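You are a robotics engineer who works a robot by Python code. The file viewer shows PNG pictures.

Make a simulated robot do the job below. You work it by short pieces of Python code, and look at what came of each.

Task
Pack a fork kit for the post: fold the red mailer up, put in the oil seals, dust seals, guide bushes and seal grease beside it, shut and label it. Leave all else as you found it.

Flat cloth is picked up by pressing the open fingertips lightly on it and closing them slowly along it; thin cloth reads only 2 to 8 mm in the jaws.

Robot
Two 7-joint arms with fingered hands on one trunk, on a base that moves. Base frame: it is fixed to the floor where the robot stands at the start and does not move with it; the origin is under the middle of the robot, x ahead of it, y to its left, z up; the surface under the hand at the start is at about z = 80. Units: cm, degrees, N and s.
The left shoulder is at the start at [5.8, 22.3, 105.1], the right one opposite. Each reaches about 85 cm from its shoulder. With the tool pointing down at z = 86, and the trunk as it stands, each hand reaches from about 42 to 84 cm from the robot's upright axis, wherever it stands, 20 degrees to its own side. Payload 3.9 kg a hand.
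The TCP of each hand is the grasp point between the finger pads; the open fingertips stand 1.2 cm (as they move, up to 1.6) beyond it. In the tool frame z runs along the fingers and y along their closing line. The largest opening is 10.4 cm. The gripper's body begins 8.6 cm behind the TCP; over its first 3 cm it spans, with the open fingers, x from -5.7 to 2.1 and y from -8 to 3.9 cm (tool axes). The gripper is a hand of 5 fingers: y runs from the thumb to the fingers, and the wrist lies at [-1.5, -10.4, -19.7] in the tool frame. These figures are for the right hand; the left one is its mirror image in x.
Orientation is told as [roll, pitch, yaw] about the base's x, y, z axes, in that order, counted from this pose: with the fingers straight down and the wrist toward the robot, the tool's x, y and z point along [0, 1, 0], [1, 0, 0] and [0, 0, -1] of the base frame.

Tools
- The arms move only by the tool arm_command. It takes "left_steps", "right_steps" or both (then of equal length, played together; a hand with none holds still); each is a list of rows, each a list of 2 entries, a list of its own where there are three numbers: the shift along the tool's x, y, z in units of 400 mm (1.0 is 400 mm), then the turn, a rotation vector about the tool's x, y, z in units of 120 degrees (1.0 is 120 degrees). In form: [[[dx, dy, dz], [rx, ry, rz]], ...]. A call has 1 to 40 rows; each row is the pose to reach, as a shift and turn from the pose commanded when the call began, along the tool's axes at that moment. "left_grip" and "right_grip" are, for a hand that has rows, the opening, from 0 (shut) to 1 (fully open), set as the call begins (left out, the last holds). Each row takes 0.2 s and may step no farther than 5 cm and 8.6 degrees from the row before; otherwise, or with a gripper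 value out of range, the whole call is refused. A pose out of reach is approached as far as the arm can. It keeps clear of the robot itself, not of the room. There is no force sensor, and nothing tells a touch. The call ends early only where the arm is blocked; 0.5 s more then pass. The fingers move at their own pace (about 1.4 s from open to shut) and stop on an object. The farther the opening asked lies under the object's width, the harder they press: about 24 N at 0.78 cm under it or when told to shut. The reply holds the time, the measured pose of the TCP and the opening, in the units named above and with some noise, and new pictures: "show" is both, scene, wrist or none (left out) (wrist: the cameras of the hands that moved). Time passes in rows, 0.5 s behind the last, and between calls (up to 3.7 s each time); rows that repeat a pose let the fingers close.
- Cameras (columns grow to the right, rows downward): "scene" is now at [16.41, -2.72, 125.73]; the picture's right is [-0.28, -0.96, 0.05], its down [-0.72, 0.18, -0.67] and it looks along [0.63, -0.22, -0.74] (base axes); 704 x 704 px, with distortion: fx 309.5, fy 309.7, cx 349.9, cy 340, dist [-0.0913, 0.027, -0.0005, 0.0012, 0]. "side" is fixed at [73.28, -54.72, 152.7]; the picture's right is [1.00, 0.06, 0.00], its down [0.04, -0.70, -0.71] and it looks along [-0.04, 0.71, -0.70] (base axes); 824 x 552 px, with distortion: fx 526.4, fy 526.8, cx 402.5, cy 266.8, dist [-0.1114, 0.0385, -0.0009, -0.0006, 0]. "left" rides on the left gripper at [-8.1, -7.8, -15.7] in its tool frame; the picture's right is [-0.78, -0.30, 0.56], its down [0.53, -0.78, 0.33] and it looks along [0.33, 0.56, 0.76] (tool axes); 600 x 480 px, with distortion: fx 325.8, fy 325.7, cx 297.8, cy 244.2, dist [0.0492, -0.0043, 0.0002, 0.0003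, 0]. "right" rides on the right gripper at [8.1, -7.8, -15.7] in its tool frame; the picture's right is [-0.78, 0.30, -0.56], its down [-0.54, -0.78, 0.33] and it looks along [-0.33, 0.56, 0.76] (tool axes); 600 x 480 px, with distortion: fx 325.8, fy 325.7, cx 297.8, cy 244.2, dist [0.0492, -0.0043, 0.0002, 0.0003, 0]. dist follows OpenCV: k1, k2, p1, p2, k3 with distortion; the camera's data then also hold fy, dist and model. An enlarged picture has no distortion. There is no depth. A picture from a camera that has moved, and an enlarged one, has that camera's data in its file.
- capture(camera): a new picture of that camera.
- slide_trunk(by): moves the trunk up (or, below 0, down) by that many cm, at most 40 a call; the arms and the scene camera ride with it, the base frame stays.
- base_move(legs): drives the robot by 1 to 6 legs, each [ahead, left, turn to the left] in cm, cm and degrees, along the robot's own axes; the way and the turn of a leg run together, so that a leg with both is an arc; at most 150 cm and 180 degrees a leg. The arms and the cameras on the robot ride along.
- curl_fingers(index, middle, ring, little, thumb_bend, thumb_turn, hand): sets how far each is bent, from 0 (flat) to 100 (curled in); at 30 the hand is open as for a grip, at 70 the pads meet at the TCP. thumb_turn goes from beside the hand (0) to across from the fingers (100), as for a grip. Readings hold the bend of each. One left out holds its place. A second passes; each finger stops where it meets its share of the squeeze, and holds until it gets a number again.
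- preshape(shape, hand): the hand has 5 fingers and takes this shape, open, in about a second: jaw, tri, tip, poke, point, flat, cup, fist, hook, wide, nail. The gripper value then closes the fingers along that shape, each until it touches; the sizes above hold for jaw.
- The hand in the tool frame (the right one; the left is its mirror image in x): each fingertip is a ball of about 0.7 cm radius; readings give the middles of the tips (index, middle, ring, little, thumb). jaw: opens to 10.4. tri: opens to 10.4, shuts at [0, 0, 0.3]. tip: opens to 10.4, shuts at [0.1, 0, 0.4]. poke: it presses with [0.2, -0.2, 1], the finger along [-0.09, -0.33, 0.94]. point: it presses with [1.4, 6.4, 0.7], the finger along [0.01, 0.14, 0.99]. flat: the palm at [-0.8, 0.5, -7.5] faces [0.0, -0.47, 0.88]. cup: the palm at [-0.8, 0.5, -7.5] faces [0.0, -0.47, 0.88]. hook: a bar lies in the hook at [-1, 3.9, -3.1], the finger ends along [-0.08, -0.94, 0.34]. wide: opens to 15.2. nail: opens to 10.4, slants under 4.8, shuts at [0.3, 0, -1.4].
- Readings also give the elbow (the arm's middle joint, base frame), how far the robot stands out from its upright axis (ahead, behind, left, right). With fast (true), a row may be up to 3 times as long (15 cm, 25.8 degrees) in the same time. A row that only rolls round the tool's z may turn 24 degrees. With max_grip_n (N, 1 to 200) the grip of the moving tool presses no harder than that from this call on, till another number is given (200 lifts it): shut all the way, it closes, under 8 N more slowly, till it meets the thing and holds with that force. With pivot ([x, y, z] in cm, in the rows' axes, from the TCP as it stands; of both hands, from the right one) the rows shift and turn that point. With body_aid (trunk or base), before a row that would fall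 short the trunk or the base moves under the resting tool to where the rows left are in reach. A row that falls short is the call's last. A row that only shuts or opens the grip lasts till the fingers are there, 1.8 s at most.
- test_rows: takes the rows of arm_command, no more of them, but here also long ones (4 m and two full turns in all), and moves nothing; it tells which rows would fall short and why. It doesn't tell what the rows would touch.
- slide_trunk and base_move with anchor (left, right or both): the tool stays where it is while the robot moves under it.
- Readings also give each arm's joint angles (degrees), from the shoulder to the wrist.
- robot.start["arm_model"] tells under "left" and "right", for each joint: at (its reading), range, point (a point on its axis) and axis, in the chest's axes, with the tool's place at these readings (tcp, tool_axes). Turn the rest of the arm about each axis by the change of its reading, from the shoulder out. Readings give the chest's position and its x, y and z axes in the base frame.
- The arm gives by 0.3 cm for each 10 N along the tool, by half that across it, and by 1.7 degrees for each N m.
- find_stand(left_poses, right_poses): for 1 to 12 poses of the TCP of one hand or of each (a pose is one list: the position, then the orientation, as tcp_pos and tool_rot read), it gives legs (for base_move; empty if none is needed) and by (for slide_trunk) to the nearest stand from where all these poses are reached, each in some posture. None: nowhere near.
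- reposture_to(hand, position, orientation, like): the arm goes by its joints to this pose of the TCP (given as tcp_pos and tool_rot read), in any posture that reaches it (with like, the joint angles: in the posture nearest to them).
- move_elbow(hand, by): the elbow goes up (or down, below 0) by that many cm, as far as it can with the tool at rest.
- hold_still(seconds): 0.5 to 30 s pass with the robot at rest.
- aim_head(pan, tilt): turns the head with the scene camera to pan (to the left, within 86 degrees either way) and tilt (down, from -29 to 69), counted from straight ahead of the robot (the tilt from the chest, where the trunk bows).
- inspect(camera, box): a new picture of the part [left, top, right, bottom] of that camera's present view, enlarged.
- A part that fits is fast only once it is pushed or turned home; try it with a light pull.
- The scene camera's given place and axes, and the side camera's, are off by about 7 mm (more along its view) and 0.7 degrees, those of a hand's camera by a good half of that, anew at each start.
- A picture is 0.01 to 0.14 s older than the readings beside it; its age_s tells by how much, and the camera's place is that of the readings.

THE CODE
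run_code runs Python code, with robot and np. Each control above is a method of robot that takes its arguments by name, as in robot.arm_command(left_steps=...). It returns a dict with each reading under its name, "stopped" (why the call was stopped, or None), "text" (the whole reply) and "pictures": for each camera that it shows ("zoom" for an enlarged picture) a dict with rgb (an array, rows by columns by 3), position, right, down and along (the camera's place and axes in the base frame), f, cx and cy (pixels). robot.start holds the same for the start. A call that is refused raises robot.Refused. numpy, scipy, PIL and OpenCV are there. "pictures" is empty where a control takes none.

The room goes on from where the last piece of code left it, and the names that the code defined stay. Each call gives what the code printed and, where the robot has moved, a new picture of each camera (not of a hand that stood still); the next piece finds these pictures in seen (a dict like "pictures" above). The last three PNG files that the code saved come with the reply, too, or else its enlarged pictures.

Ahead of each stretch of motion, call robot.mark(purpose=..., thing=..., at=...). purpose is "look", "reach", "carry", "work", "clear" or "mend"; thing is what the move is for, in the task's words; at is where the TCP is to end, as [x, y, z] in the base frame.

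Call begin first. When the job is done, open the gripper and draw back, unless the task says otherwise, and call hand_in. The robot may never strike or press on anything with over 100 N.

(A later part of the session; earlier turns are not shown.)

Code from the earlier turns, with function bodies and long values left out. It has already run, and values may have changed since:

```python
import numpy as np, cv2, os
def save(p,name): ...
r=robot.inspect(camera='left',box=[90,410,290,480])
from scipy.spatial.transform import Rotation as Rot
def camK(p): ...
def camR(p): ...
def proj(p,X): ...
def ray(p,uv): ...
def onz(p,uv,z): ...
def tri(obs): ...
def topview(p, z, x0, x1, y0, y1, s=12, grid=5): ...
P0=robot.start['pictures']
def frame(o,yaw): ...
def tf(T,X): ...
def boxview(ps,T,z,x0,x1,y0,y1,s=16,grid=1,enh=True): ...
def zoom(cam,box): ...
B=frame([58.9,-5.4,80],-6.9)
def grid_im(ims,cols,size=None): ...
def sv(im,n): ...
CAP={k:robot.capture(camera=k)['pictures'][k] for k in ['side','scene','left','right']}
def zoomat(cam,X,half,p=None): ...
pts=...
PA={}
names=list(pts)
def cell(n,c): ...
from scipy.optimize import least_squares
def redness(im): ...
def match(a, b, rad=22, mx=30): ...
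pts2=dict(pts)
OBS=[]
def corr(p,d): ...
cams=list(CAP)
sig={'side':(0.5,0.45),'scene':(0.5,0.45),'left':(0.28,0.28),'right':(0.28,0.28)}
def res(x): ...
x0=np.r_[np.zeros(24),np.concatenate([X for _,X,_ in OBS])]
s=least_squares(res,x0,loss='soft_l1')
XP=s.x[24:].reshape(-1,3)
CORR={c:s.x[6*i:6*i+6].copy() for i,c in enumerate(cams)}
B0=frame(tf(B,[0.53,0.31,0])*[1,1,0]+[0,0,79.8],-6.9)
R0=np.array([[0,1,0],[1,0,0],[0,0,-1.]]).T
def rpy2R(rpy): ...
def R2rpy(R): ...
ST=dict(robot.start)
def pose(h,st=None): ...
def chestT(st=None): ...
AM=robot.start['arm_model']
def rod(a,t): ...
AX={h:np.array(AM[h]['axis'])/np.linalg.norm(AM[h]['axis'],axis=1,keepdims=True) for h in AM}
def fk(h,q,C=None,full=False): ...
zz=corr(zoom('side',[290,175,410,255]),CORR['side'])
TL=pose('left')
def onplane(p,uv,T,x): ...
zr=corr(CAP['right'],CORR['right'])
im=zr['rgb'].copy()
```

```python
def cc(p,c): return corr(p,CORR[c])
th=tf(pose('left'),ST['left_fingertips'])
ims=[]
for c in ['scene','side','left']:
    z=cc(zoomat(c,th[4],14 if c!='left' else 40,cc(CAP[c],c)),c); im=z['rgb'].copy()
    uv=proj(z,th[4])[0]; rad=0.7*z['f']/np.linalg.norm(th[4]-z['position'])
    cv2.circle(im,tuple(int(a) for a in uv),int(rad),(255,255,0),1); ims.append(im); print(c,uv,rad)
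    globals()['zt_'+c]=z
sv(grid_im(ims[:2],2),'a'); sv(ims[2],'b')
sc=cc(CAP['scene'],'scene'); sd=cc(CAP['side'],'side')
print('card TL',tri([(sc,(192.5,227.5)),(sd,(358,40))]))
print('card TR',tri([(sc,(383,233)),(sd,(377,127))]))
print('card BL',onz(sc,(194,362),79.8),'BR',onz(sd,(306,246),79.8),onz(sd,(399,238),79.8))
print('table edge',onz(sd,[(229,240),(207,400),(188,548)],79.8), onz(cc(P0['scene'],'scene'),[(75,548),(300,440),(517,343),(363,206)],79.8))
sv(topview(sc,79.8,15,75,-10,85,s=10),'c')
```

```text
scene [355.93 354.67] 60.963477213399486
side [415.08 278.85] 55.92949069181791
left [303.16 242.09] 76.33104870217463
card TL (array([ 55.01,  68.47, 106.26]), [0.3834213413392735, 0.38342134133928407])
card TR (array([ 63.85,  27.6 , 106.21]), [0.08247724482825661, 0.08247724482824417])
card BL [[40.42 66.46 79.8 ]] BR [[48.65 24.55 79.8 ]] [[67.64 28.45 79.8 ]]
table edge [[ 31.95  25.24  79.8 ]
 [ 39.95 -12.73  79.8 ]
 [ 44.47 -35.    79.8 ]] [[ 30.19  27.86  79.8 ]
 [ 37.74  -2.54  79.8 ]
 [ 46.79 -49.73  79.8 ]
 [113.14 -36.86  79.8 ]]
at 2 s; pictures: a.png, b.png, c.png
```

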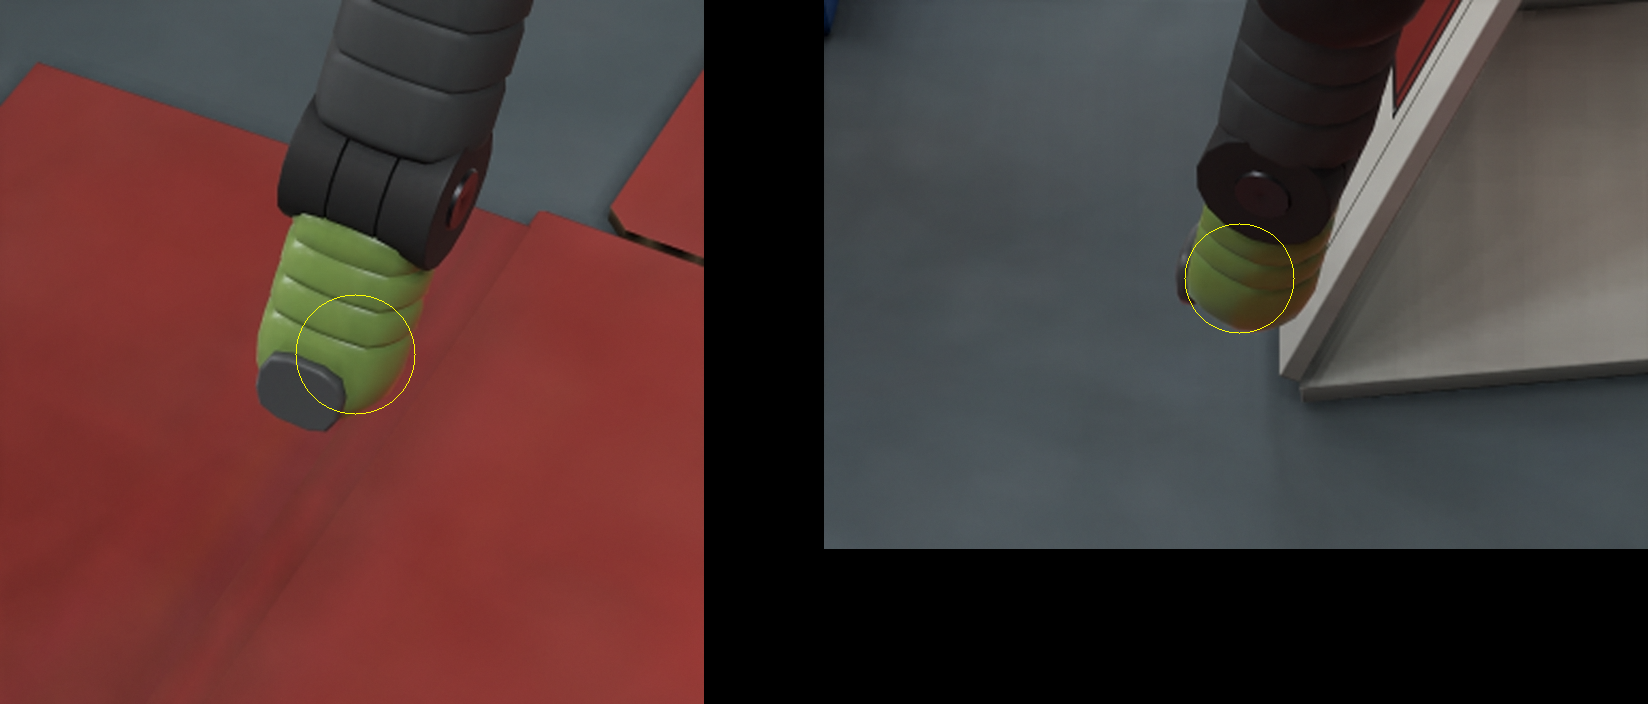

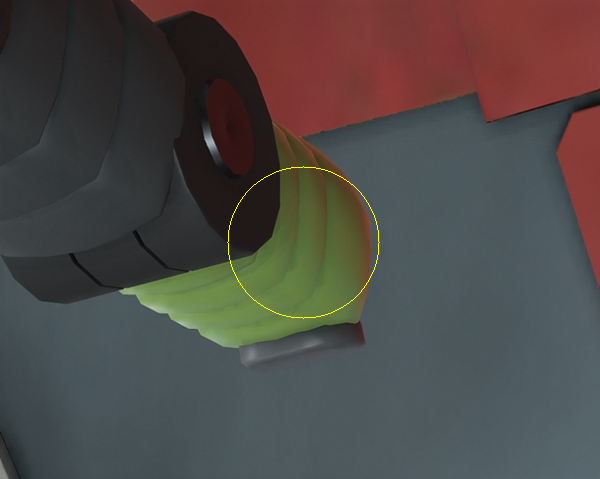

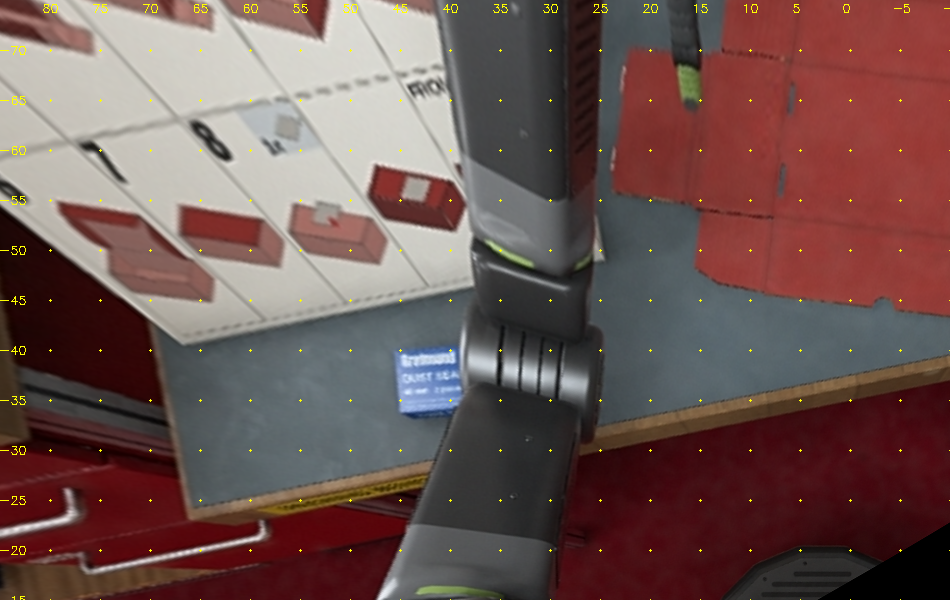

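```python
lib=r'''
import numpy as np, cv2
from scipy.spatial.transform import Rotation as Rot, Slerp
from scipy.optimize import least_squares
inv=np.linalg.inv
def mkT(R,p):
    T=np.eye(4); T[:3,:3]=R; T[:3,3]=p; return T
def Rx(a): return Rot.from_euler('x',a,degrees=True).as_matrix()
def Ry(a): return Rot.from_euler('y',a,degrees=True).as_matrix()
def Rz(a): return Rot.from_euler('z',a,degrees=True).as_matrix()
def ori(yaw=0,pitch=0,roll=0): return Rz(yaw)@Ry(pitch)@Rx(roll)@R0
def place(F,R,pt,at):
    # pose in the base frame whose tool point pt lies at 'at' (frame F), orientation R in F
    return F@mkT(R,np.array(at,float)-R@np.array(pt,float))
def mir(h,p):
    p=np.array(p,float).copy()
    if h=='left': p[...,0]*=-1
    return p
def hingeT(p,ax,a):
    R=Rot.from_rotvec(np.radians(a)*np.array(ax,float)).as_matrix(); p=np.array(p,float); return mkT(R,p-R@p)
ZM=0.075
def _m(P,s): return [(u,s*v) for u,v in P]
PAN={'base':(None,None,None,[(-7.77,-12.15),(7.77,-12.15),(7.77,12.15),(-7.77,12.15)]),
'F':('base',(-7.77,0),(0,1,0),[(-7.77,-11.87),(-7.77,11.87),(-15.53,11.87),(-15.53,-11.87)]),
'K':('base',(7.77,0),(0,-1,0),[(7.77,-11.87),(7.77,11.87),(15.62,11.87),(15.62,-11.87)]),
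'lid':('K',(15.62,0),(0,-1,0),[(15.62,-10.95),(15.62,10.95),(30.5,10.95),(30.5,-10.95)]),
'tuck':('lid',(30.5,0),(0,-1,0),[(30.5,-10.5),(30.5,10.5),(35.7,10.5),(37.15,9.95),(37.8,8.4),(37.8,-8.4),(37.15,-9.95),(35.7,-10.5)])}
for n,s_ in (('R',-1),('L',1)):
    PAN['eF'+n]=('F',(0,s_*11.87),(s_,0,0),_m([(-7.95,11.87),(-7.95,18.85),(-8.35,19.2),(-13.68,19.2),(-14.95,16.7),(-15.3,11.87)],s_))
    PAN['eK'+n]=('K',(0,s_*11.87),(s_,0,0),_m([(7.98,11.87),(7.98,18.85),(8.35,19.2),(13.75,19.2),(15.0,16.7),(15.35,11.87)],s_))
    PAN['S'+n]=('base',(0,s_*12.15),(s_,0,0),_m([(-7.8,12.15),(7.8,12.15),(7.8,20.05),(-7.8,20.05)],s_))
    PAN['P'+n]=('S'+n,(0,s_*20.05),(s_,0,0),_m([(-7.47,20.05),(7.47,20.05),(7.47,20.65),(-7.47,20.65)],s_))
    PAN['I'+n]=('P'+n,(0,s_*20.65),(s_,0,0),_m([(-7.47,20.65),(7.47,20.65),(7.13,28.25),(-7.13,28.25)],s_))
    PAN['w'+n]=('lid',(0,s_*10.95),(s_,0,0),_m([(15.8,10.95),(16.0,12.2),(16.9,13.7),(18.3,15.1),(20.1,16.6),(22.3,17.9),(27.6,17.9),(29.9,10.95)],s_))
def panT(F,ang):
    T={}
    for n,(par,p,ax,poly) in PAN.items():
        T[n]=F if par is None else T[par]@hingeT((p[0],p[1],ZM),ax,ang.get(n,0))
    return T
def polys(F,ang):
    T=panT(F,ang); return {n:tf(T[n],[(u,v,ZM) for u,v in PAN[n][3]]) for n in PAN}
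def dpoly(X,P):
    n=np.cross(P[1]-P[0],P[2]-P[0]); n/=np.linalg.norm(n); h=(X-P[0])@n; Q=X-np.outer(h,n)
    d=np.full(len(X),1e9); sg=[]
    for i in range(len(P)):
        a,b=P[i],P[(i+1)%len(P)]; e=b-a; t=np.clip((X-a)@e/(e@e),0,1)
        d=np.minimum(d,np.linalg.norm(X-a-np.outer(t,e),axis=1)); sg.append(np.cross(e,Q-a)@n)
    sg=np.array(sg); ins=(sg>=0).all(0)|(sg<=0).all(0)
    return np.where(ins,np.abs(h),d)
def overlay(p,F,ang,im=None,names=None,col=(255,255,0)):
    im=p['rgb'].copy() if im is None else im
    for n,P in polys(F,ang).items():
        if names and n not in names: continue
        Q=np.concatenate([np.linspace(P[i],P[(i+1)%len(P)],6) for i in range(len(P))])
        uv=proj(p,Q)
        if np.abs(uv).max()<5000: cv2.polylines(im,[np.round(uv*8).astype(np.int32)],True,col,1,cv2.LINE_AA,3)
    return im
def seg(a,b,r0,r1=None,n=None):
    a=np.array(a,float);b=np.array(b,float); r1=r0 if r1 is None else r1
    n=n or max(2,int(np.linalg.norm(b-a)/(0.7*min(r0,r1)))+2)
    return np.c_[np.linspace(a,b,n),np.linspace(r0,r1,n)]
RNG={h:np.array(AM[h]['range']) for h in AM}
def ik(h,T,q0,C,qref=None,iters=60,mg=3):
    q=np.array(q0,float); lo,hi=RNG[h][:,0]+mg,RNG[h][:,1]-mg
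    def f(q):
        E=fk(h,q,C); r=np.r_[E[:3,3]-T[:3,3],20*Rot.from_matrix(E[:3,:3]@T[:3,:3].T).as_rotvec()]
        mid=(lo+hi)/2
        return np.r_[r,0.002*(q-(np.array(q0) if qref is None else qref)),0.15*((q-mid)/((hi-lo)/2))**5]
    s=least_squares(f,np.clip(q,lo+1e-3,hi-1e-3),bounds=(lo,hi),max_nfev=iters)
    return s.x,np.linalg.norm(s.fun[:6])
def interp(T0,T1,t):
    rv=Rot.from_matrix(T1[:3,:3]@T0[:3,:3].T).as_rotvec()
    return mkT(Rot.from_rotvec(rv*t).as_matrix()@T0[:3,:3],T0[:3,3]*(1-t)+T1[:3,3]*t)
def dist(T0,T1): return np.linalg.norm(T1[:3,3]-T0[:3,3]),np.degrees(np.linalg.norm(Rot.from_matrix(T1[:3,:3]@T0[:3,:3].T).as_rotvec()))
def lin(T0,T1,step=3.5,ang=7.5,n=None,pt=None):
    d,a=dist(T0,T1); n=n or max(1,int(np.ceil(max(d/step,a/ang))))
    if pt is None: return [interp(T0,T1,(i+1)/n) for i in range(n)]
    P=mkT(np.eye(3),pt); return [interp(T0@P,T1@P,(i+1)/n)@inv(P) for i in range(n)]
def flow(Ts,step=3.5,ang=7.5,n=None,blend=4.0,ease=True):
    # path through the poses with rounded corners
    D=[Ts[0]]
    L=[max(dist(a,b)[0],dist(a,b)[1]*step/ang,1e-6) for a,b in zip(Ts[:-1],Ts[1:])]
    cur=Ts[0]
    for i in range(1,len(Ts)-1):
        a=interp(Ts[i],Ts[i-1],min(0.45,blend/L[i-1])); b=interp(Ts[i],Ts[i+1],min(0.45,blend/L[i]))
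        D+=lin(cur,a,n=20)
        D+=[interp(interp(a,Ts[i],t),interp(Ts[i],b,t),t) for t in np.linspace(0,1,13)[1:]]; cur=b
    D+=lin(cur,Ts[-1],n=20)
    c=np.r_[0,np.cumsum([max(dist(a,b)[0]/step,dist(a,b)[1]/ang,1e-9) for a,b in zip(D[:-1],D[1:])])]
    n=n or int(np.ceil(c[-1]))+(1 if ease else 0); n=max(n,1)
    w=np.ones(n)
    if ease and n>2: w[0]=0.6; w[-1]=0.45
    out=[]
    for s in np.cumsum(w)/w.sum()*c[-1]:
        k=min(max(np.searchsorted(c,s)-1,0),len(D)-2); out.append(interp(D[k],D[k+1],min(1,(s-c[k])/(c[k+1]-c[k]))))
    return out
def rows(T0,Ts):
    o=[]
    for T in Ts:
        M=inv(T0)@T; o.append([(M[:3,3]/40).tolist(),(np.degrees(Rot.from_matrix(M[:3,:3]).as_rotvec())/120).tolist()])
    return o
def upd(r):
    for k,v in r.items():
        if k not in('pictures','text'): ST[k]=v
    return r
def rep(hs=('left','right'),F=None):
    F=BX if F is None else F
    for h in hs:
        T=pose(h); e=T[:3,3]-CMD[h][:3,3]; M=inv(F)@T
        print(h,'tcp',T[:3,3],'box',M[:3,3],'rpy',R2rpy(M[:3,:3]),'dev',e@F[:3,:3],'%.1f deg'%dist(T,CMD[h])[1],'open',ST[h+'_opening'],ST[h+'_shape'])
        print('   q',ST[h+'_joint angles'],'tips(box)',np.round(tf(M,ST[h+'_fingertips']),2).tolist())
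def pad(L,R):
    n=max(len(L or []),len(R or []))
    return (L+[L[-1]]*(n-len(L)) if L else None),(R+[R[-1]]*(n-len(R)) if R else None)
def test(L=None,R=None):
    L,R=pad(L,R); kw={}
    n=len(L or R); idx=np.unique(np.linspace(0,n-1,min(n,40)).round().astype(int))
    if L: kw['left_steps']=rows(CMD['left'],[L[i] for i in idx])
    if R: kw['right_steps']=rows(CMD['right'],[R[i] for i in idx])
    r=robot.test_rows(**kw); print(r['text']); return r
def go(L=None,R=None,lg=None,rg=None,**kw0):
    L,R=pad(L,R); n=len(L or R); r=None
    for i in range(0,n,40):
        kw=dict(kw0)
        if L:
            kw['left_steps']=rows(CMD['left'],L[i:i+40])
            if lg is not None: kw['left_grip']=lg
        if R:
            kw['right_steps']=rows(CMD['right'],R[i:i+40])
            if rg is not None: kw['right_grip']=rg
        r=upd(robot.arm_command(**kw))
        if L: CMD['left']=L[i:i+40][-1]
        if R: CMD['right']=R[i:i+40][-1]
        if r['stopped']:
            print('STOPPED',r['stopped']); print(r['text'][:600])
            for h,P in (('left',L),('right',R)):
                if P: print(h,'off',dist(CMD[h],pose(h))); CMD[h]=pose(h)
            raise RuntimeError('stopped')
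    return r
def mark(p,thing,T): robot.mark(purpose=p,thing=thing,at=[round(float(a),1) for a in (T[:3,3] if np.ndim(T)==2 else T)])
def cap(c): return cc(robot.capture(camera=c)['pictures'][c],c)
def zat(c,X,half):
    return cc(zoomat(c,X,half,cap(c)),c)
'''
open('lib.py','w').write(lib); exec(lib)
BX=B0.copy(); ANG={}
CMD={'left':mkT(R0,[58.1,12.71,92.78]),'right':mkT(R0,[40.98,-25.97,102.27])}
sv(overlay(zat('side',tf(BX,[8,0,0]),165),BX,ANG),'a')
tests={'hold':('left',place(BX,ori(-70),[0,0,1.2],[2,4,0])),
'hold45':('left',place(BX,ori(-45),[0,0,1.2],[2,4,0])),
'fnail':('right',place(BX,ori(10,-15),[0,-2,0],[-16,-5,0])),
'fend':('right',place(BX,ori(10,-25),[0,-2,0],[-5,-5,6])),
'vnail':('right',place(BX,ori(60,-15),[0,-2,0],[16.5,-15,0])),
'tucknail':('right',place(BX,ori(80,-15),[0,-2,0],[32,-11,0])),
'rnail':('right',place(BX,ori(90,-15),[0,-2,0],[0,-29,0])),
'rpinch':('right',place(BX,ori(90,0),[0,0,0],[0,-12,3])),
'lpinch':('left',place(BX,ori(-90,0),[0,0,0],[0,12,3])),
'shake':('right',place(BX,ori(10,0,80),[1.4,6.4,0],[9,-10,10]))}
for dz in (0,10,20):
    C=chestT(); C[2,3]+=dz; print('dz',dz)
    for n,(h,T) in tests.items():
        q,e=ik(h,T,[60,30,-20,90,20,-70,20],C); P=fk(h,q,C,True)[1]
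        print('  ',n,q.round(0),'err %.1f'%e,'elbow',P[3].round(0),'wrist',P[5].round(0))
```

```text
dz 0
   hold [ 72.   2. -35.  58.  60. -85. -43.] err 0.0 elbow [36. 22. 91.] wrist [ 61.   9. 101.]
   hold45 [ 67.   6. -39.  73.  47. -80. -12.] err 0.0 elbow [34. 24. 89.] wrist [ 57.   8. 101.]
   fnail [  31.   15.  -39.  135.   -7. -100.   37.] err 0.0 elbow [ 19. -29.  76.] wrist [ 30. -10.  97.]
   fend [ 45.  17. -35. 122.  -0. -89.  37.] err 0.0 elbow [ 25. -31.  80.] wrist [ 38. -12. 100.]
   vnail [ 85.  10.   0.  13.  51. -69. -73.] err 0.1 elbow [ 37. -28.  99.] wrist [ 67. -34.  97.]
   tucknail [ 89.   8. -34.   7.  87. -50. -90.] err 13.8 elbow [ 38. -25. 101.] wrist [ 68. -28.  96.]
   rnail [  59.   39.  -16.   60.   92. -100.  -77.] err 0.0 elbow [ 27. -42.  90.] wrist [ 56. -47.  97.]
   rpinch [ 67.  27. -32.  74.  79. -95. -53.] err 0.0 elbow [ 32. -36.  91.] wrist [ 58. -28. 103.]
   lpinch [ 76.   9. -34.  53.  73. -97. -67.] err 0.0 elbow [36. 26. 94.] wrist [ 64.  17. 103.]
   shake [ 42.  13.  11.  82.  79. -75.  23.] err 0.0 elbow [ 24. -30.  79.] wrist [ 51. -37.  90.]
dz 10
   hold [ 64.   0. -33.  51.  56. -76. -52.] err 0.0 elbow [33. 21. 98.] wrist [ 61.   9. 101.]
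   hold45 [ 59.   5. -40.  67.  44. -69. -18.] err 0.0 elbow [32. 24. 95.] wrist [ 57.   8. 101.]
   fnail [ 19.  19. -41. 125. -14. -80.  43.] err 0.0 elbow [ 12. -32.  84.] wrist [ 30. -10.  97.]
   fend [ 31.  17. -36. 116.  -9. -72.  39.] err 0.0 elbow [ 19. -31.  86.] wrist [ 38. -12. 100.]
   vnail [ 79.  11. -18.   8.  75. -57. -83.] err 1.5 elbow [ 37. -28. 106.] wrist [ 65. -33.  97.]
   tucknail [ 82.   7. -49.   7. 105. -43. -96.] err 15.3 elbow [ 37. -25. 106.] wrist [ 66. -28.  99.]
   rnail [ 54.  32. -11.  49.  83. -97. -91.] err 0.0 elbow [ 27. -39.  96.] wrist [ 56. -47.  97.]
   rpinch [ 57.  23. -28.  69.  71. -90. -63.] err 0.0 elbow [ 29. -34.  96.] wrist [ 58. -28. 103.]
   lpinch [ 68.   6. -30.  46.  65. -91. -77.] err 0.0 elbow [35. 25. 99.] wrist [ 64.  17. 103.]
   shake [ 38.   9.  15.  70.  80. -74.   6.] err 0.0 elbow [ 23. -28.  87.] wrist [ 51. -37.  90.]
dz 20
   hold [ 63.  -6. -28.  31.  53. -65. -68.] err 0.0 elbow [ 33.  18. 107.] wrist [ 61.   9. 101.]
   hold45 [ 54.   1. -40.  52.  44. -56. -28.] err 0.0 elbow [ 30.  22. 103.] wrist [ 57.   8. 101.]
   fnail [ 11.  18. -40. 111. -22. -61.  48.] err 0.0 elbow [  8. -31.  93.] wrist [ 30. -10.  97.]
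   fend [ 22.  15. -35. 104. -18. -55.  43.] err 0.0 elbow [ 14. -30.  94.] wrist [ 38. -12. 100.]
   vnail [ 71.  10. -21.   7.  83. -46. -92.] err 4.1 elbow [ 35. -27. 111.] wrist [ 62. -31.  98.]
   tucknail [  75.    6.  -38.    7.   96.  -37. -103.] err 17.8 elbow [ 36. -24. 113.] wrist [ 64. -27. 101.]
   rnail [  60.   24.    1.   19.   63.  -92. -114.] err 0.0 elbow [ 30. -35. 107.] wrist [ 56. -47.  97.]
   rpinch [ 52.  18. -24.  57.  64. -83. -76.] err 0.0 elbow [ 28. -31. 103.] wrist [ 58. -28. 103.]
   lpinch [ 67.  -1. -20.  25.  54. -82. -93.] err 0.0 elbow [ 34.  21. 109.] wrist [ 64.  17. 103.]
   shake [ 40.   7.  21.  48.  80. -75. -15.] err 0.0 elbow [ 24. -27.  98.] wrist [ 51. -37.  90.]
at 2 s; pictures: a.png
```

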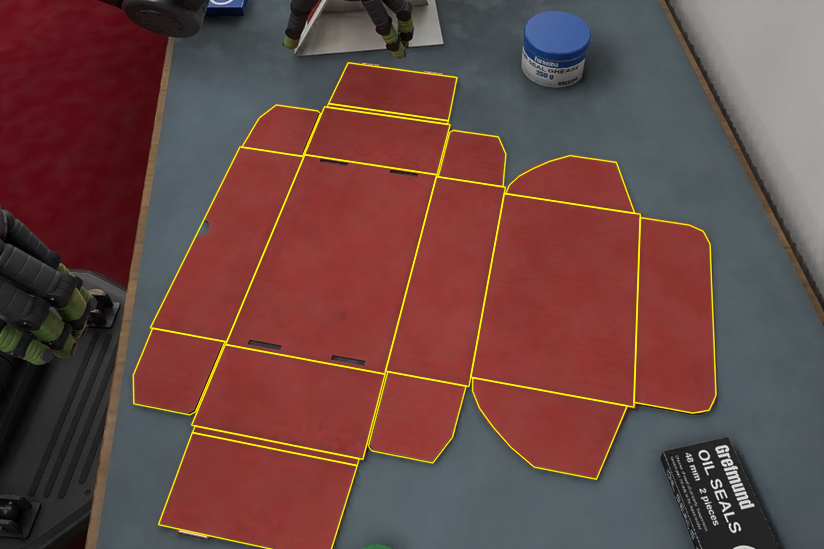

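```python
mark('reach','red mailer',tf(BX,[1.5,5.5,1.2]))
r=upd(robot.slide_trunk(by=11)); print(r['text'])
c1=cap('scene')
z1=zoom('scene',[270,330,400,460]); sv(z1['rgb'],'a')
r=upd(robot.aim_head(pan=-6,tilt=48))
r=upd(robot.preshape(shape='nail',hand='right')); print(r['text'])
```

```text
clock: 3.5
left_tcp_pos: [58.08, 12.81, 103.82]
left_tool_rot: [0.1, -0.1, 0.0]
left_opening: 10.36
left_shape: jaw
left_bend: [30.0, 30.0, 30.0, 30.0, 30.0, 97.0]
left_fingertips: [[-0.61, 5.83, 0.31], [1.13, 5.85, 0.47], [2.8, 6.05, 0.01], [4.21, 5.72, -1.84], [-0.1, -5.91, 0.17]]
left_joint angles: [58.5, 4.9, -19.6, 93.0, 11.2, -109.1, 20.9]
left_elbow: [30.36, 24.25, 100.41]
right_tcp_pos: [41.01, -25.91, 113.24]
right_tool_rot: [-0.1, -0.1, 0.1]
right_opening: 10.37
right_shape: jaw
right_bend: [30.0, 30.0, 30.0, 30.0, 30.0, 97.0]
right_fingertips: [[0.59, 5.84, 0.31], [-1.07, 5.93, 0.47], [-2.76, 5.92, 0.0], [-4.29, 5.62, -1.9], [0.04, -5.99, 0.21]]
right_joint angles: [74.8, 54.1, -32.3, 125.2, 70.1, -112.7, 51.5]
right_elbow: [21.8, -48.09, 112.63]
trunk travel left (down, up): [-28.5, 10.6]
robot x, y, heading: [-0.23, -0.01, 0.1]
stands out: [65.7, 37.6, 30.5, 56.3]
chest position: [-1.48, -0.14, 117.49]
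chest axes: [[0.999, 0.0001, -0.0444], [0.0, 1.0, 0.0011], [0.0444, -0.0011, 0.999]]
head pan, tilt: [29.9, 32.0]
clock: 5.8
left_tcp_pos: [57.93, 12.83, 103.78]
left_tool_rot: [0.1, -0.2, 0.0]
left_opening: 10.36
left_shape: jaw
left_bend: [30.0, 30.0, 30.0, 30.0, 30.0, 97.0]
left_fingertips: [[-0.61, 5.83, 0.31], [1.13, 5.85, 0.47], [2.8, 6.05, 0.01], [4.21, 5.72, -1.84], [-0.1, -5.91, 0.17]]
left_joint angles: [58.6, 4.9, -19.5, 93.2, 11.2, -109.2, 20.9]
left_elbow: [30.36, 24.25, 100.41]
right_tcp_pos: [40.88, -25.89, 113.26]
right_tool_rot: [-0.1, 0.0, 0.1]
right_opening: 9.78
right_shape: nail
right_bend: [31.0, 92.0, 92.0, 92.0, 30.0, 97.0]
right_fingertips: [[0.01, 5.77, 0.19], [-0.88, -0.26, -4.55], [-2.48, -0.71, -5.0], [-3.75, -0.91, -5.56], [0.04, -5.99, 0.21]]
right_joint angles: [75.0, 54.0, -32.3, 125.2, 70.2, -112.9, 51.6]
right_elbow: [21.8, -48.09, 112.63]
trunk travel left (down, up): [-28.5, 10.6]
robot x, y, heading: [-0.23, -0.01, 0.1]
stands out: [65.6, 37.6, 30.5, 56.3]
chest position: [-1.5, -0.14, 117.49]
chest axes: [[0.999, 0.0001, -0.0442], [0.0, 1.0, 0.0011], [0.0442, -0.0011, 0.999]]
head pan, tilt: [-6.1, 47.9]
at 6 s; pictures: scene, right, left, side, a.png
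```

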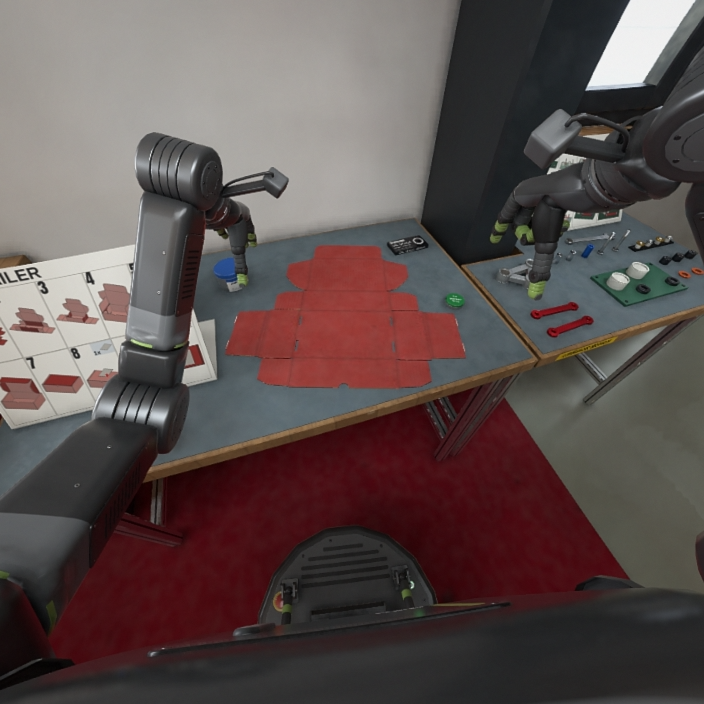

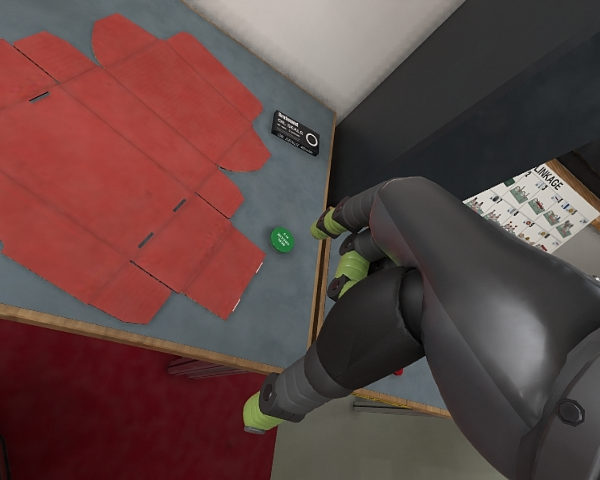

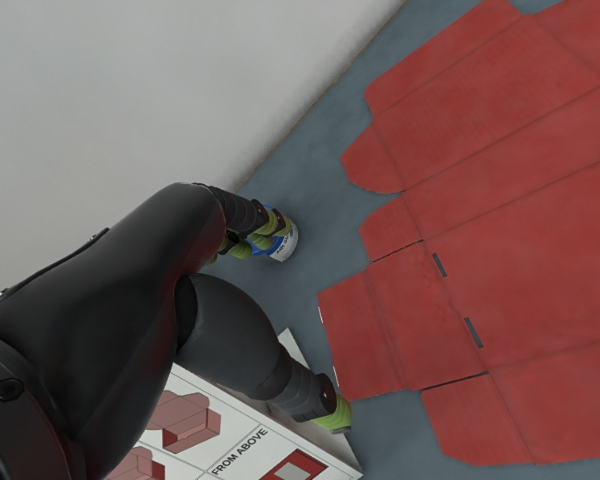

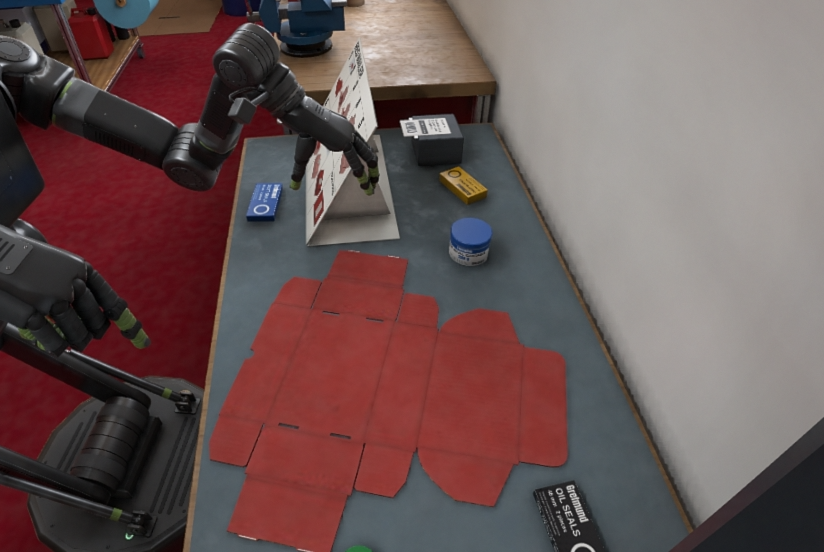

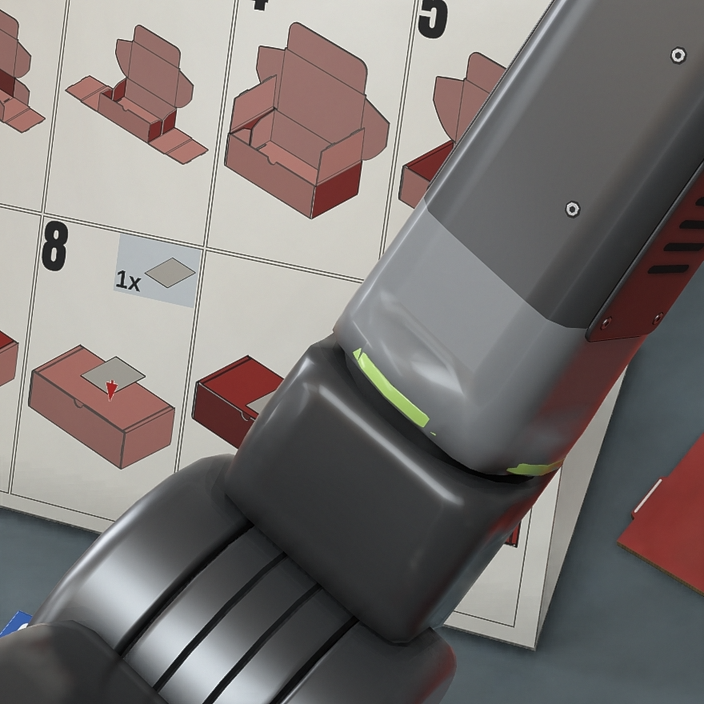

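```python
CMD={'left':mkT(R0,[58.0,12.8,103.8]),'right':mkT(R0,[40.95,-25.9,113.25])}
sv(grid_im([zoom('left',[200,400,370,480])['rgb'],zoom('right',[250,212,320,268])['rgb']],2),'a')
sv(grid_im([zoom('side',[230,170,305,230])['rgb'],zoom('scene',[380,215,480,315])['rgb']],2),'b')
for dx in (8,12,15):
    Sh=mkT(np.eye(3),[-dx,0,0]); print('dx',dx)
    test(R=[Sh@place(BX,ori(10,-15),[0,-2,0],[-16,-7,1])],L=[Sh@place(BX,ori(-70),[0,0,1.2],[1.5,5.5,0])])
    test(R=[Sh@place(BX,ori(75,-15),[0,-2,0],[16.5,-15,1])])
```

```text
dx 8
every row is in reach
left fingertips at the last pose, as now bent (base frame): [[54.3, -5.6, 80.7], [56.0, -5.3, 80.6], [57.6, -5.1, 81.0], [59.0, -4.4, 82.9], [52.2, 5.9, 80.8]]
right fingertips at the last pose, as now bent (base frame): [[42.1, -9.7, 82.6], [35.0, -11.0, 85.7], [34.5, -12.6, 86.4], [34.3, -13.7, 87.0], [30.8, -10.3, 79.5]]
right hand would fall short: row 1 (row 1: the arm is stretched; short by 1.0 cm and 2.0 degrees; the last pose is in reach with the trunk moved by -15.0 cm; with body_aid the robot looks for a place from which the rows are in reach)
right fingertips at the last pose, as now bent (base frame): [[68.7, -14.9, 82.6], [66.9, -21.9, 85.7], [68.1, -23.0, 86.4], [69.1, -23.7, 87.0], [64.4, -25.5, 79.5]]
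dx 12
right hand would fall short: row 1 (row 1: joint 4 at its end (1 is at the shoulder); short by 22.9 cm and 10.0 degrees; another posture of the arm reaches the last pose; with body_aid the robot looks for a place from which the rows are in reach)
left fingertips at the last pose, as now bent (base frame): [[50.3, -5.6, 80.7], [52.0, -5.3, 80.6], [53.6, -5.1, 81.0], [55.0, -4.4, 82.9], [48.2, 5.9, 80.8]]
right fingertips at the last pose, as now bent (base frame): [[38.1, -9.7, 82.6], [31.0, -11.0, 85.7], [30.5, -12.6, 86.4], [30.3, -13.7, 87.0], [26.8, -10.3, 79.5]]
every row is in reach
right fingertips at the last pose, as now bent (base frame): [[64.7, -14.9, 82.6], [62.9, -21.9, 85.7], [64.1, -23.0, 86.4], [65.1, -23.7, 87.0], [60.4, -25.5, 79.5]]
dx 15
right hand would fall short: row 1 (row 1: joint 4 at its end (1 is at the shoulder); short by 25.4 cm and 10.0 degrees; another posture of the arm reaches the last pose; with body_aid the robot looks for a place from which the rows are in reach)
left fingertips at the last pose, as now bent (base frame): [[47.3, -5.6, 80.7], [49.0, -5.3, 80.6], [50.6, -5.1, 81.0], [52.0, -4.4, 82.9], [45.2, 5.9, 80.8]]
right fingertips at the last pose, as now bent (base frame): [[35.1, -9.7, 82.6], [28.0, -11.0, 85.8], [27.5, -12.6, 86.4], [27.3, -13.7, 87.0], [23.8, -10.3, 79.5]]
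every row is in reach
right fingertips at the last pose, as now bent (base frame): [[61.7, -14.9, 82.6], [59.9, -21.9, 85.7], [61.1, -23.0, 86.4], [62.1, -23.7, 87.0], [57.4, -25.5, 79.5]]
at 10 s; pictures: scene, side, a.png, b.png
```

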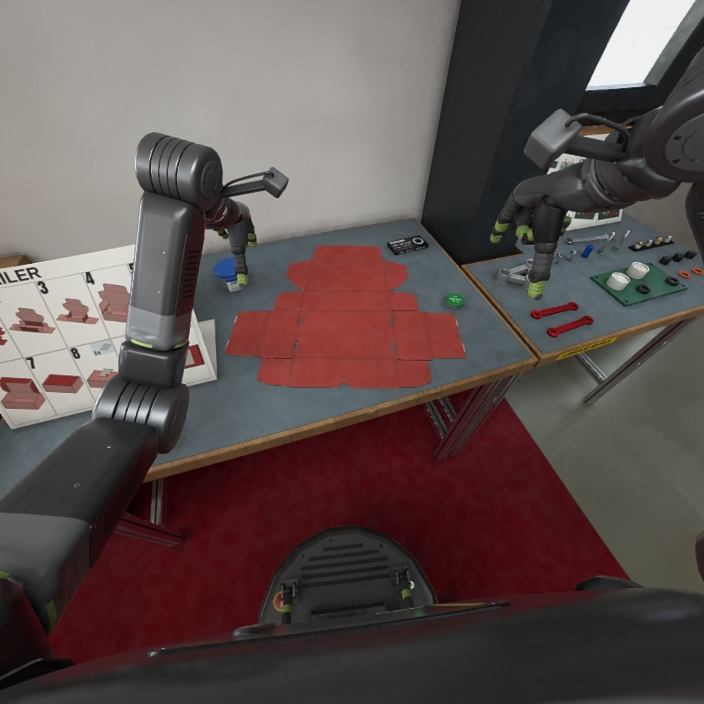

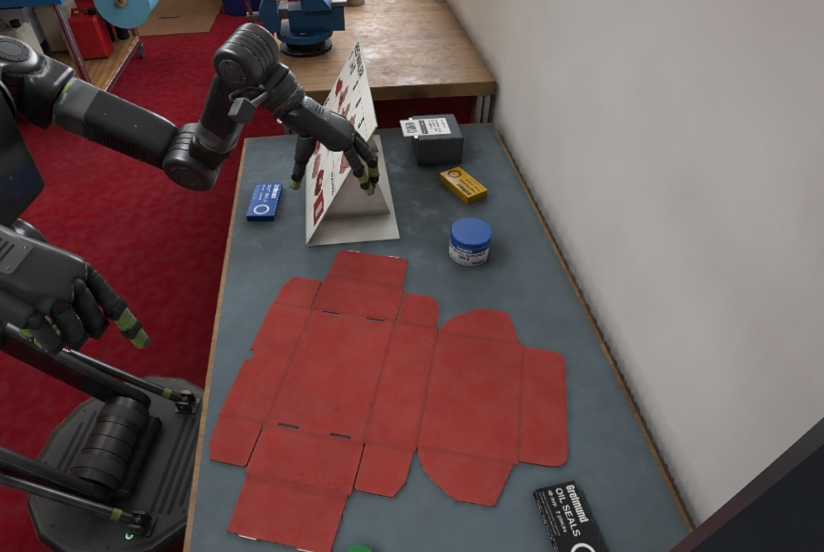

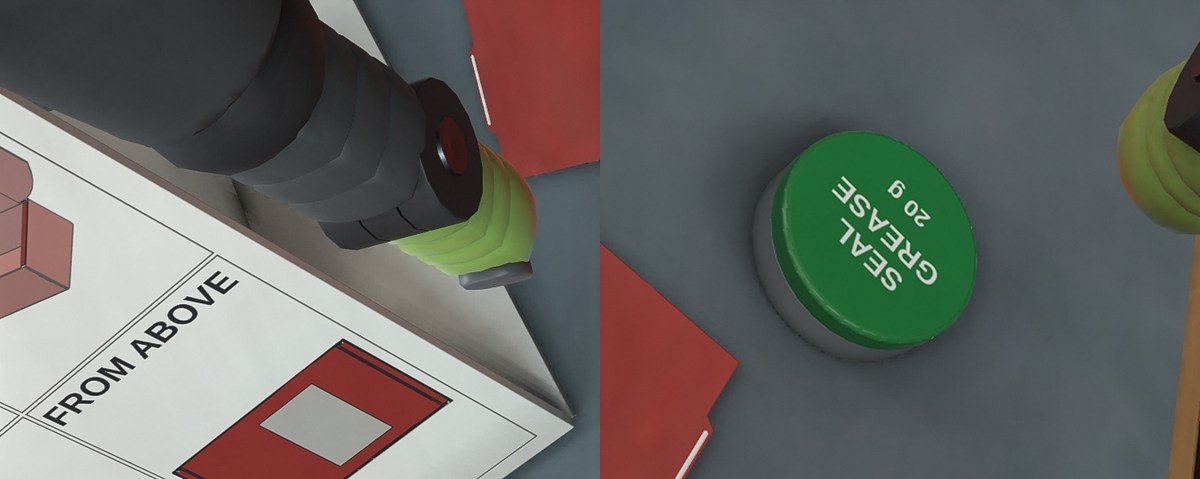

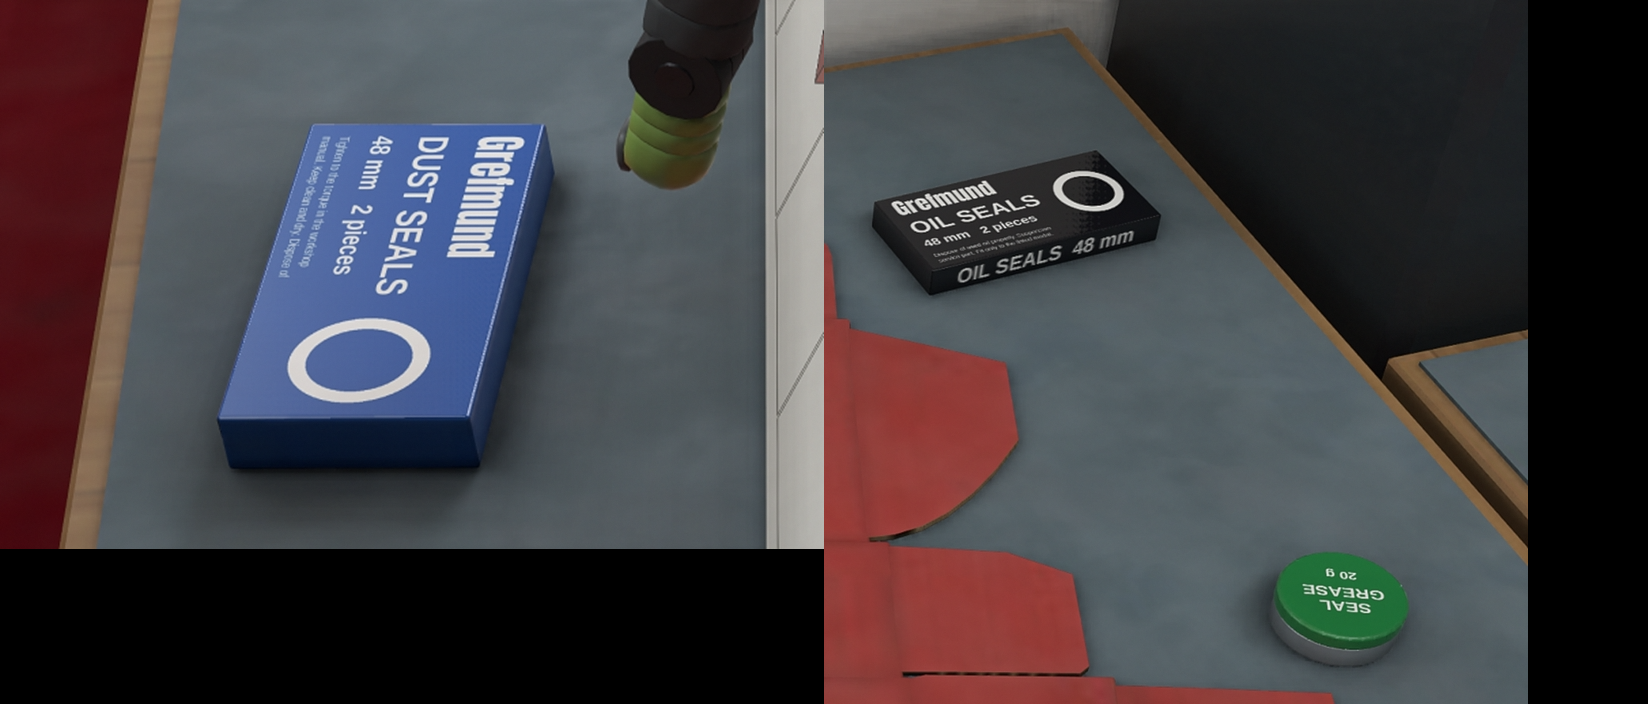

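```python
ZLAB=cc(zoom('left',[230,410,350,480]),'left')
H1=place(BX,ori(-70,-1.2),[0,0,1.03],[1.5,5.3,0.15])
def up(T,dz): 
    T=T.copy(); T[2,3]+=dz; return T
def sh(T,d,F=None):
    F=BX if F is None else F
    T=T.copy(); T[:3,3]+=F[:3,:3]@np.array(d,float); return T
N1=place(BX,ori(5,-15),[0,-3,-0.5],[-17.5,-6.5,3.5])
n=13
L=flow([CMD['left'],up(H1,6),up(H1,0.7)],n=n); R=flow([CMD['right'],up(N1,5),N1],n=n)
mark('reach','red mailer front wall',N1)
go(L,R,rg=0.43); rep()
th=tf(pose('right'),ST['right_fingertips'])
sv(zat('side',th[4]+[2,0,1],30)['rgb'],'a'); sv(zat('right',th[4],60)['rgb'],'b')
```

```text
left tcp [61.46  0.11 81.72] box [1.35 5.47 1.92] rpy [ -0.1  -1.2 -69.9] dev [-0.14  0.15  0.04] 0.1 deg open 10.36 jaw
   q [63.0, -1.1, -34.5, 35.5, 62.2, -71.1, -61.9] tips(box) [[2.78, -0.22, 1.73], [4.42, 0.35, 1.57], [6.06, 0.75, 2.03], [7.26, 1.58, 3.87], [-0.77, 10.98, 1.63]]
right tcp [44.21 -9.46 83.63] box [-14.63  -6.11   3.83] rpy [  0.1 -14.9   5.1] dev [-0.14  0.13  0.04] 0.2 deg open 4.45 nail
   q [49.4, 36.2, -78.4, 122.8, 1.6, -87.8, 81.7] tips(box) [[-12.08, -5.7, 5.93], [-16.15, -7.18, 8.33], [-16.52, -8.82, 9.0], [-16.7, -10.02, 9.67], [-17.92, -6.32, 4.5]]
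at 15 s; pictures: scene, right, left, side, a.png, b.png
```

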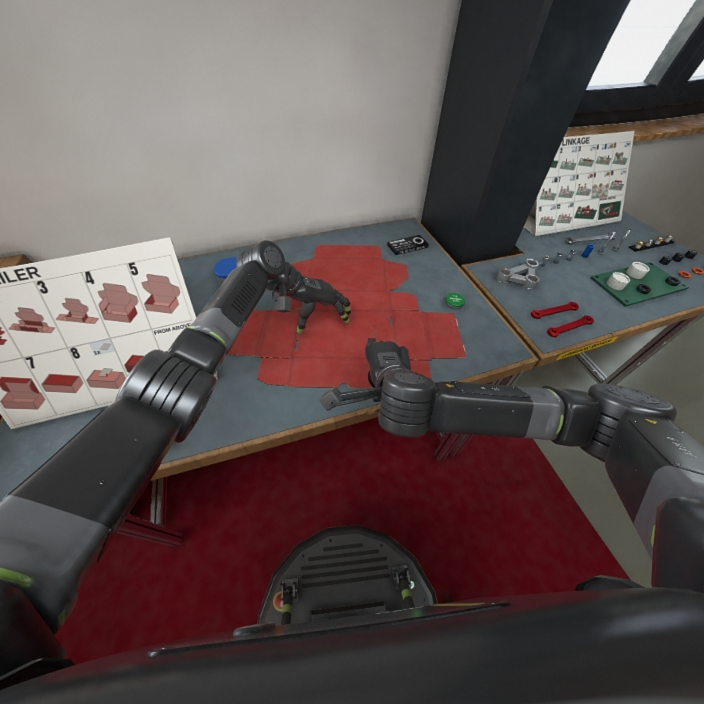

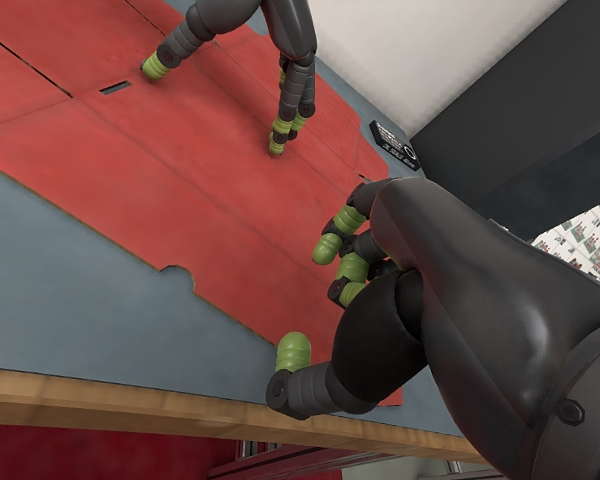

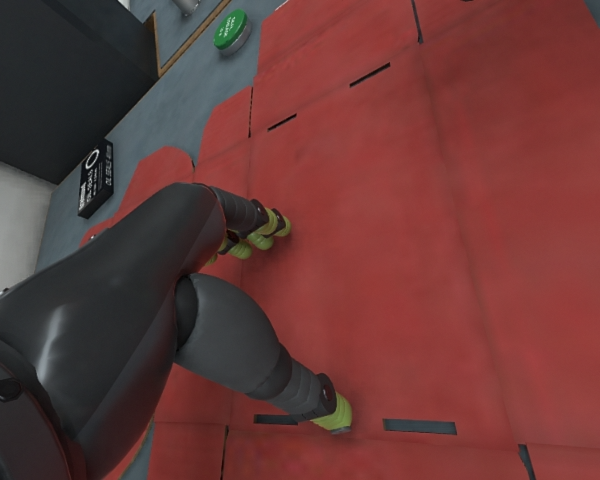

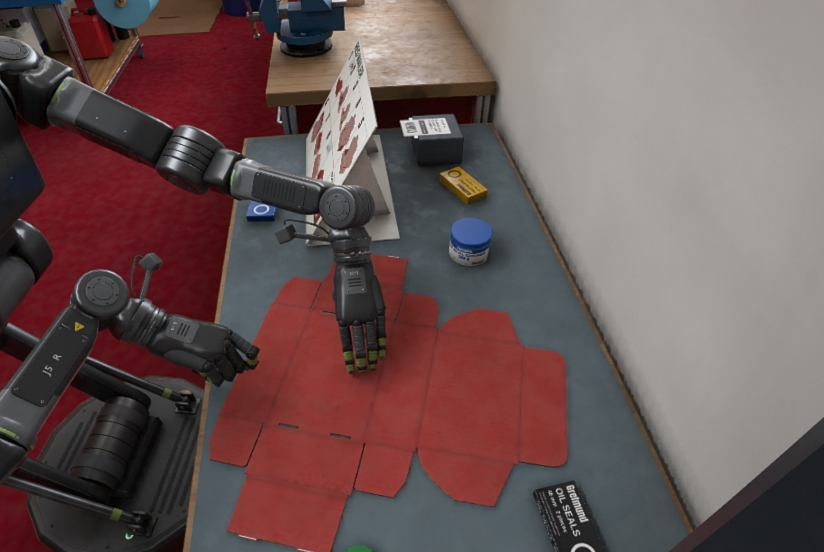

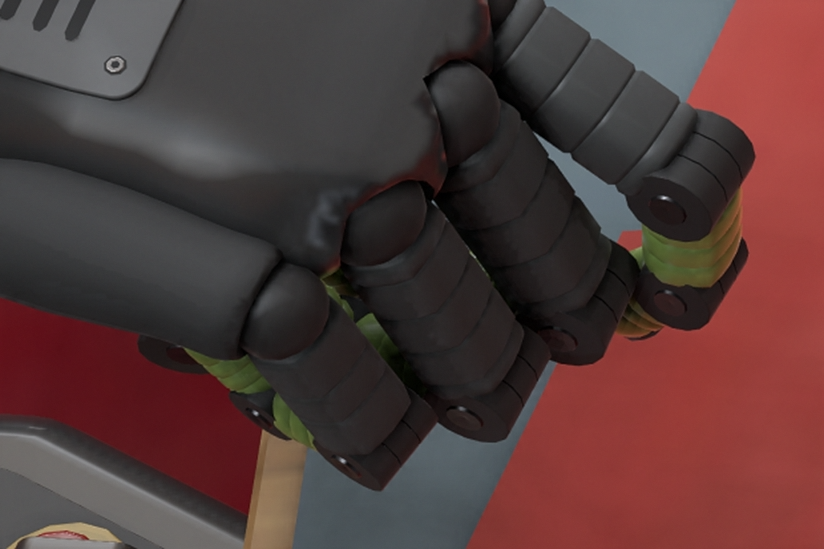

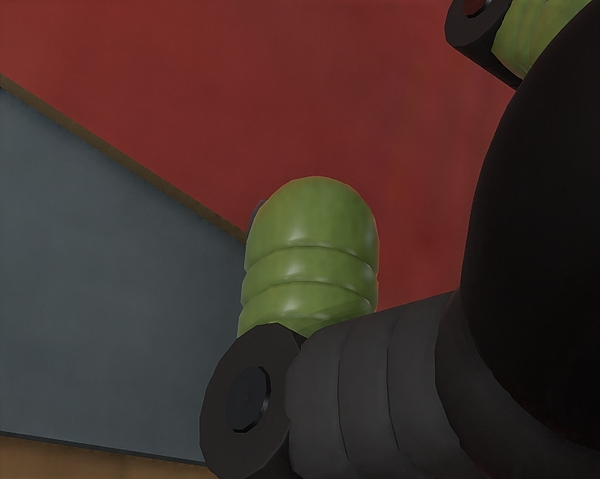

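```python
for h in CMD: CMD[h]=CMD[h].copy(); CMD[h][:3,3]=pose(h)[:3,3]
TR=pose('right'); print(ST['right_fingertips'],ST['right_bend'])
zb=zat('right',th[4],60)
print('IP',onplane(zb,(250,398),TR,0.85),'tip',onplane(zb,(312,240),TR,0.0), proj(zb,th[4]))
za=zat('side',th[4]+[2,0,1],30)
print('iPIP',onplane(za,(667,208),TR,-0.3),'iDIP',onplane(za,(668,303),TR,-0.5),'iMCP',onplane(za,(500,25),TR,1))
print('lMCP',onplane(za,(285,310),TR,-4.8),'lPIP',onplane(za,(345,465),TR,-5.2),'rMCP',onplane(za,(385,222),TR,-3),'rPIP',onplane(za,(462,415),TR,-3.7),'mMCP',onplane(za,(462,110),TR,-1),'mPIP',onplane(za,(560,342),TR,-1.8))
tl=tf(pose('left'),ST['left_fingertips'])
def drawtips(z,hs=('left','right')):
    im=z['rgb'].copy()
    for h in hs:
        for X in tf(pose(h),ST[h+'_fingertips']):
            uv=proj(z,X)[0]
            if np.abs(uv).max()<3000: cv2.circle(im,tuple(int(a) for a in uv),int(0.7*z['f']/((X-z['position'])@z['along'])),(0,255,255),1,cv2.LINE_AA)
    return im
z=zat('side',tl[1]+[0,3,3],50); sv(overlay(z,BX,ANG,drawtips(z)),'a')
z=zat('right',tl[0]+[0,5,0],110); sv(grid_im([overlay(z,BX,ANG,drawtips(z)),overlay(cap('left'),BX,ANG,drawtips(cap('left')))],2),'b')
z=zat('scene',tl[0]+[0,5,0],50); sv(overlay(z,BX,ANG,drawtips(z)),'c')
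```

```text
[[0.18, 3.03, -1.37], [-0.93, -0.4, -4.76], [-2.53, -0.73, -5.55], [-3.7, -0.83, -6.27], [0.08, -3.02, -1.5]] [62.0, 93.0, 95.0, 96.0, 40.0, 100.0]
IP [ 0.85 -5.22 -2.81] tip [ 0.   -2.95 -1.55] [[302.96 243.23]]
iPIP [-0.3   5.13 -3.87] iDIP [-0.5   4.04 -1.53] iMCP [ 1.    3.33 -7.41]
lMCP [-4.8   1.86 -7.75] lPIP [-5.2   1.04 -4.08] rMCP [-3.    2.79 -7.49] rPIP [-3.7   2.12 -3.14] mMCP [-1.    3.54 -7.7 ] mPIP [-1.8   2.87 -2.39]
at 15 s; pictures: a.png, b.png, c.png
```

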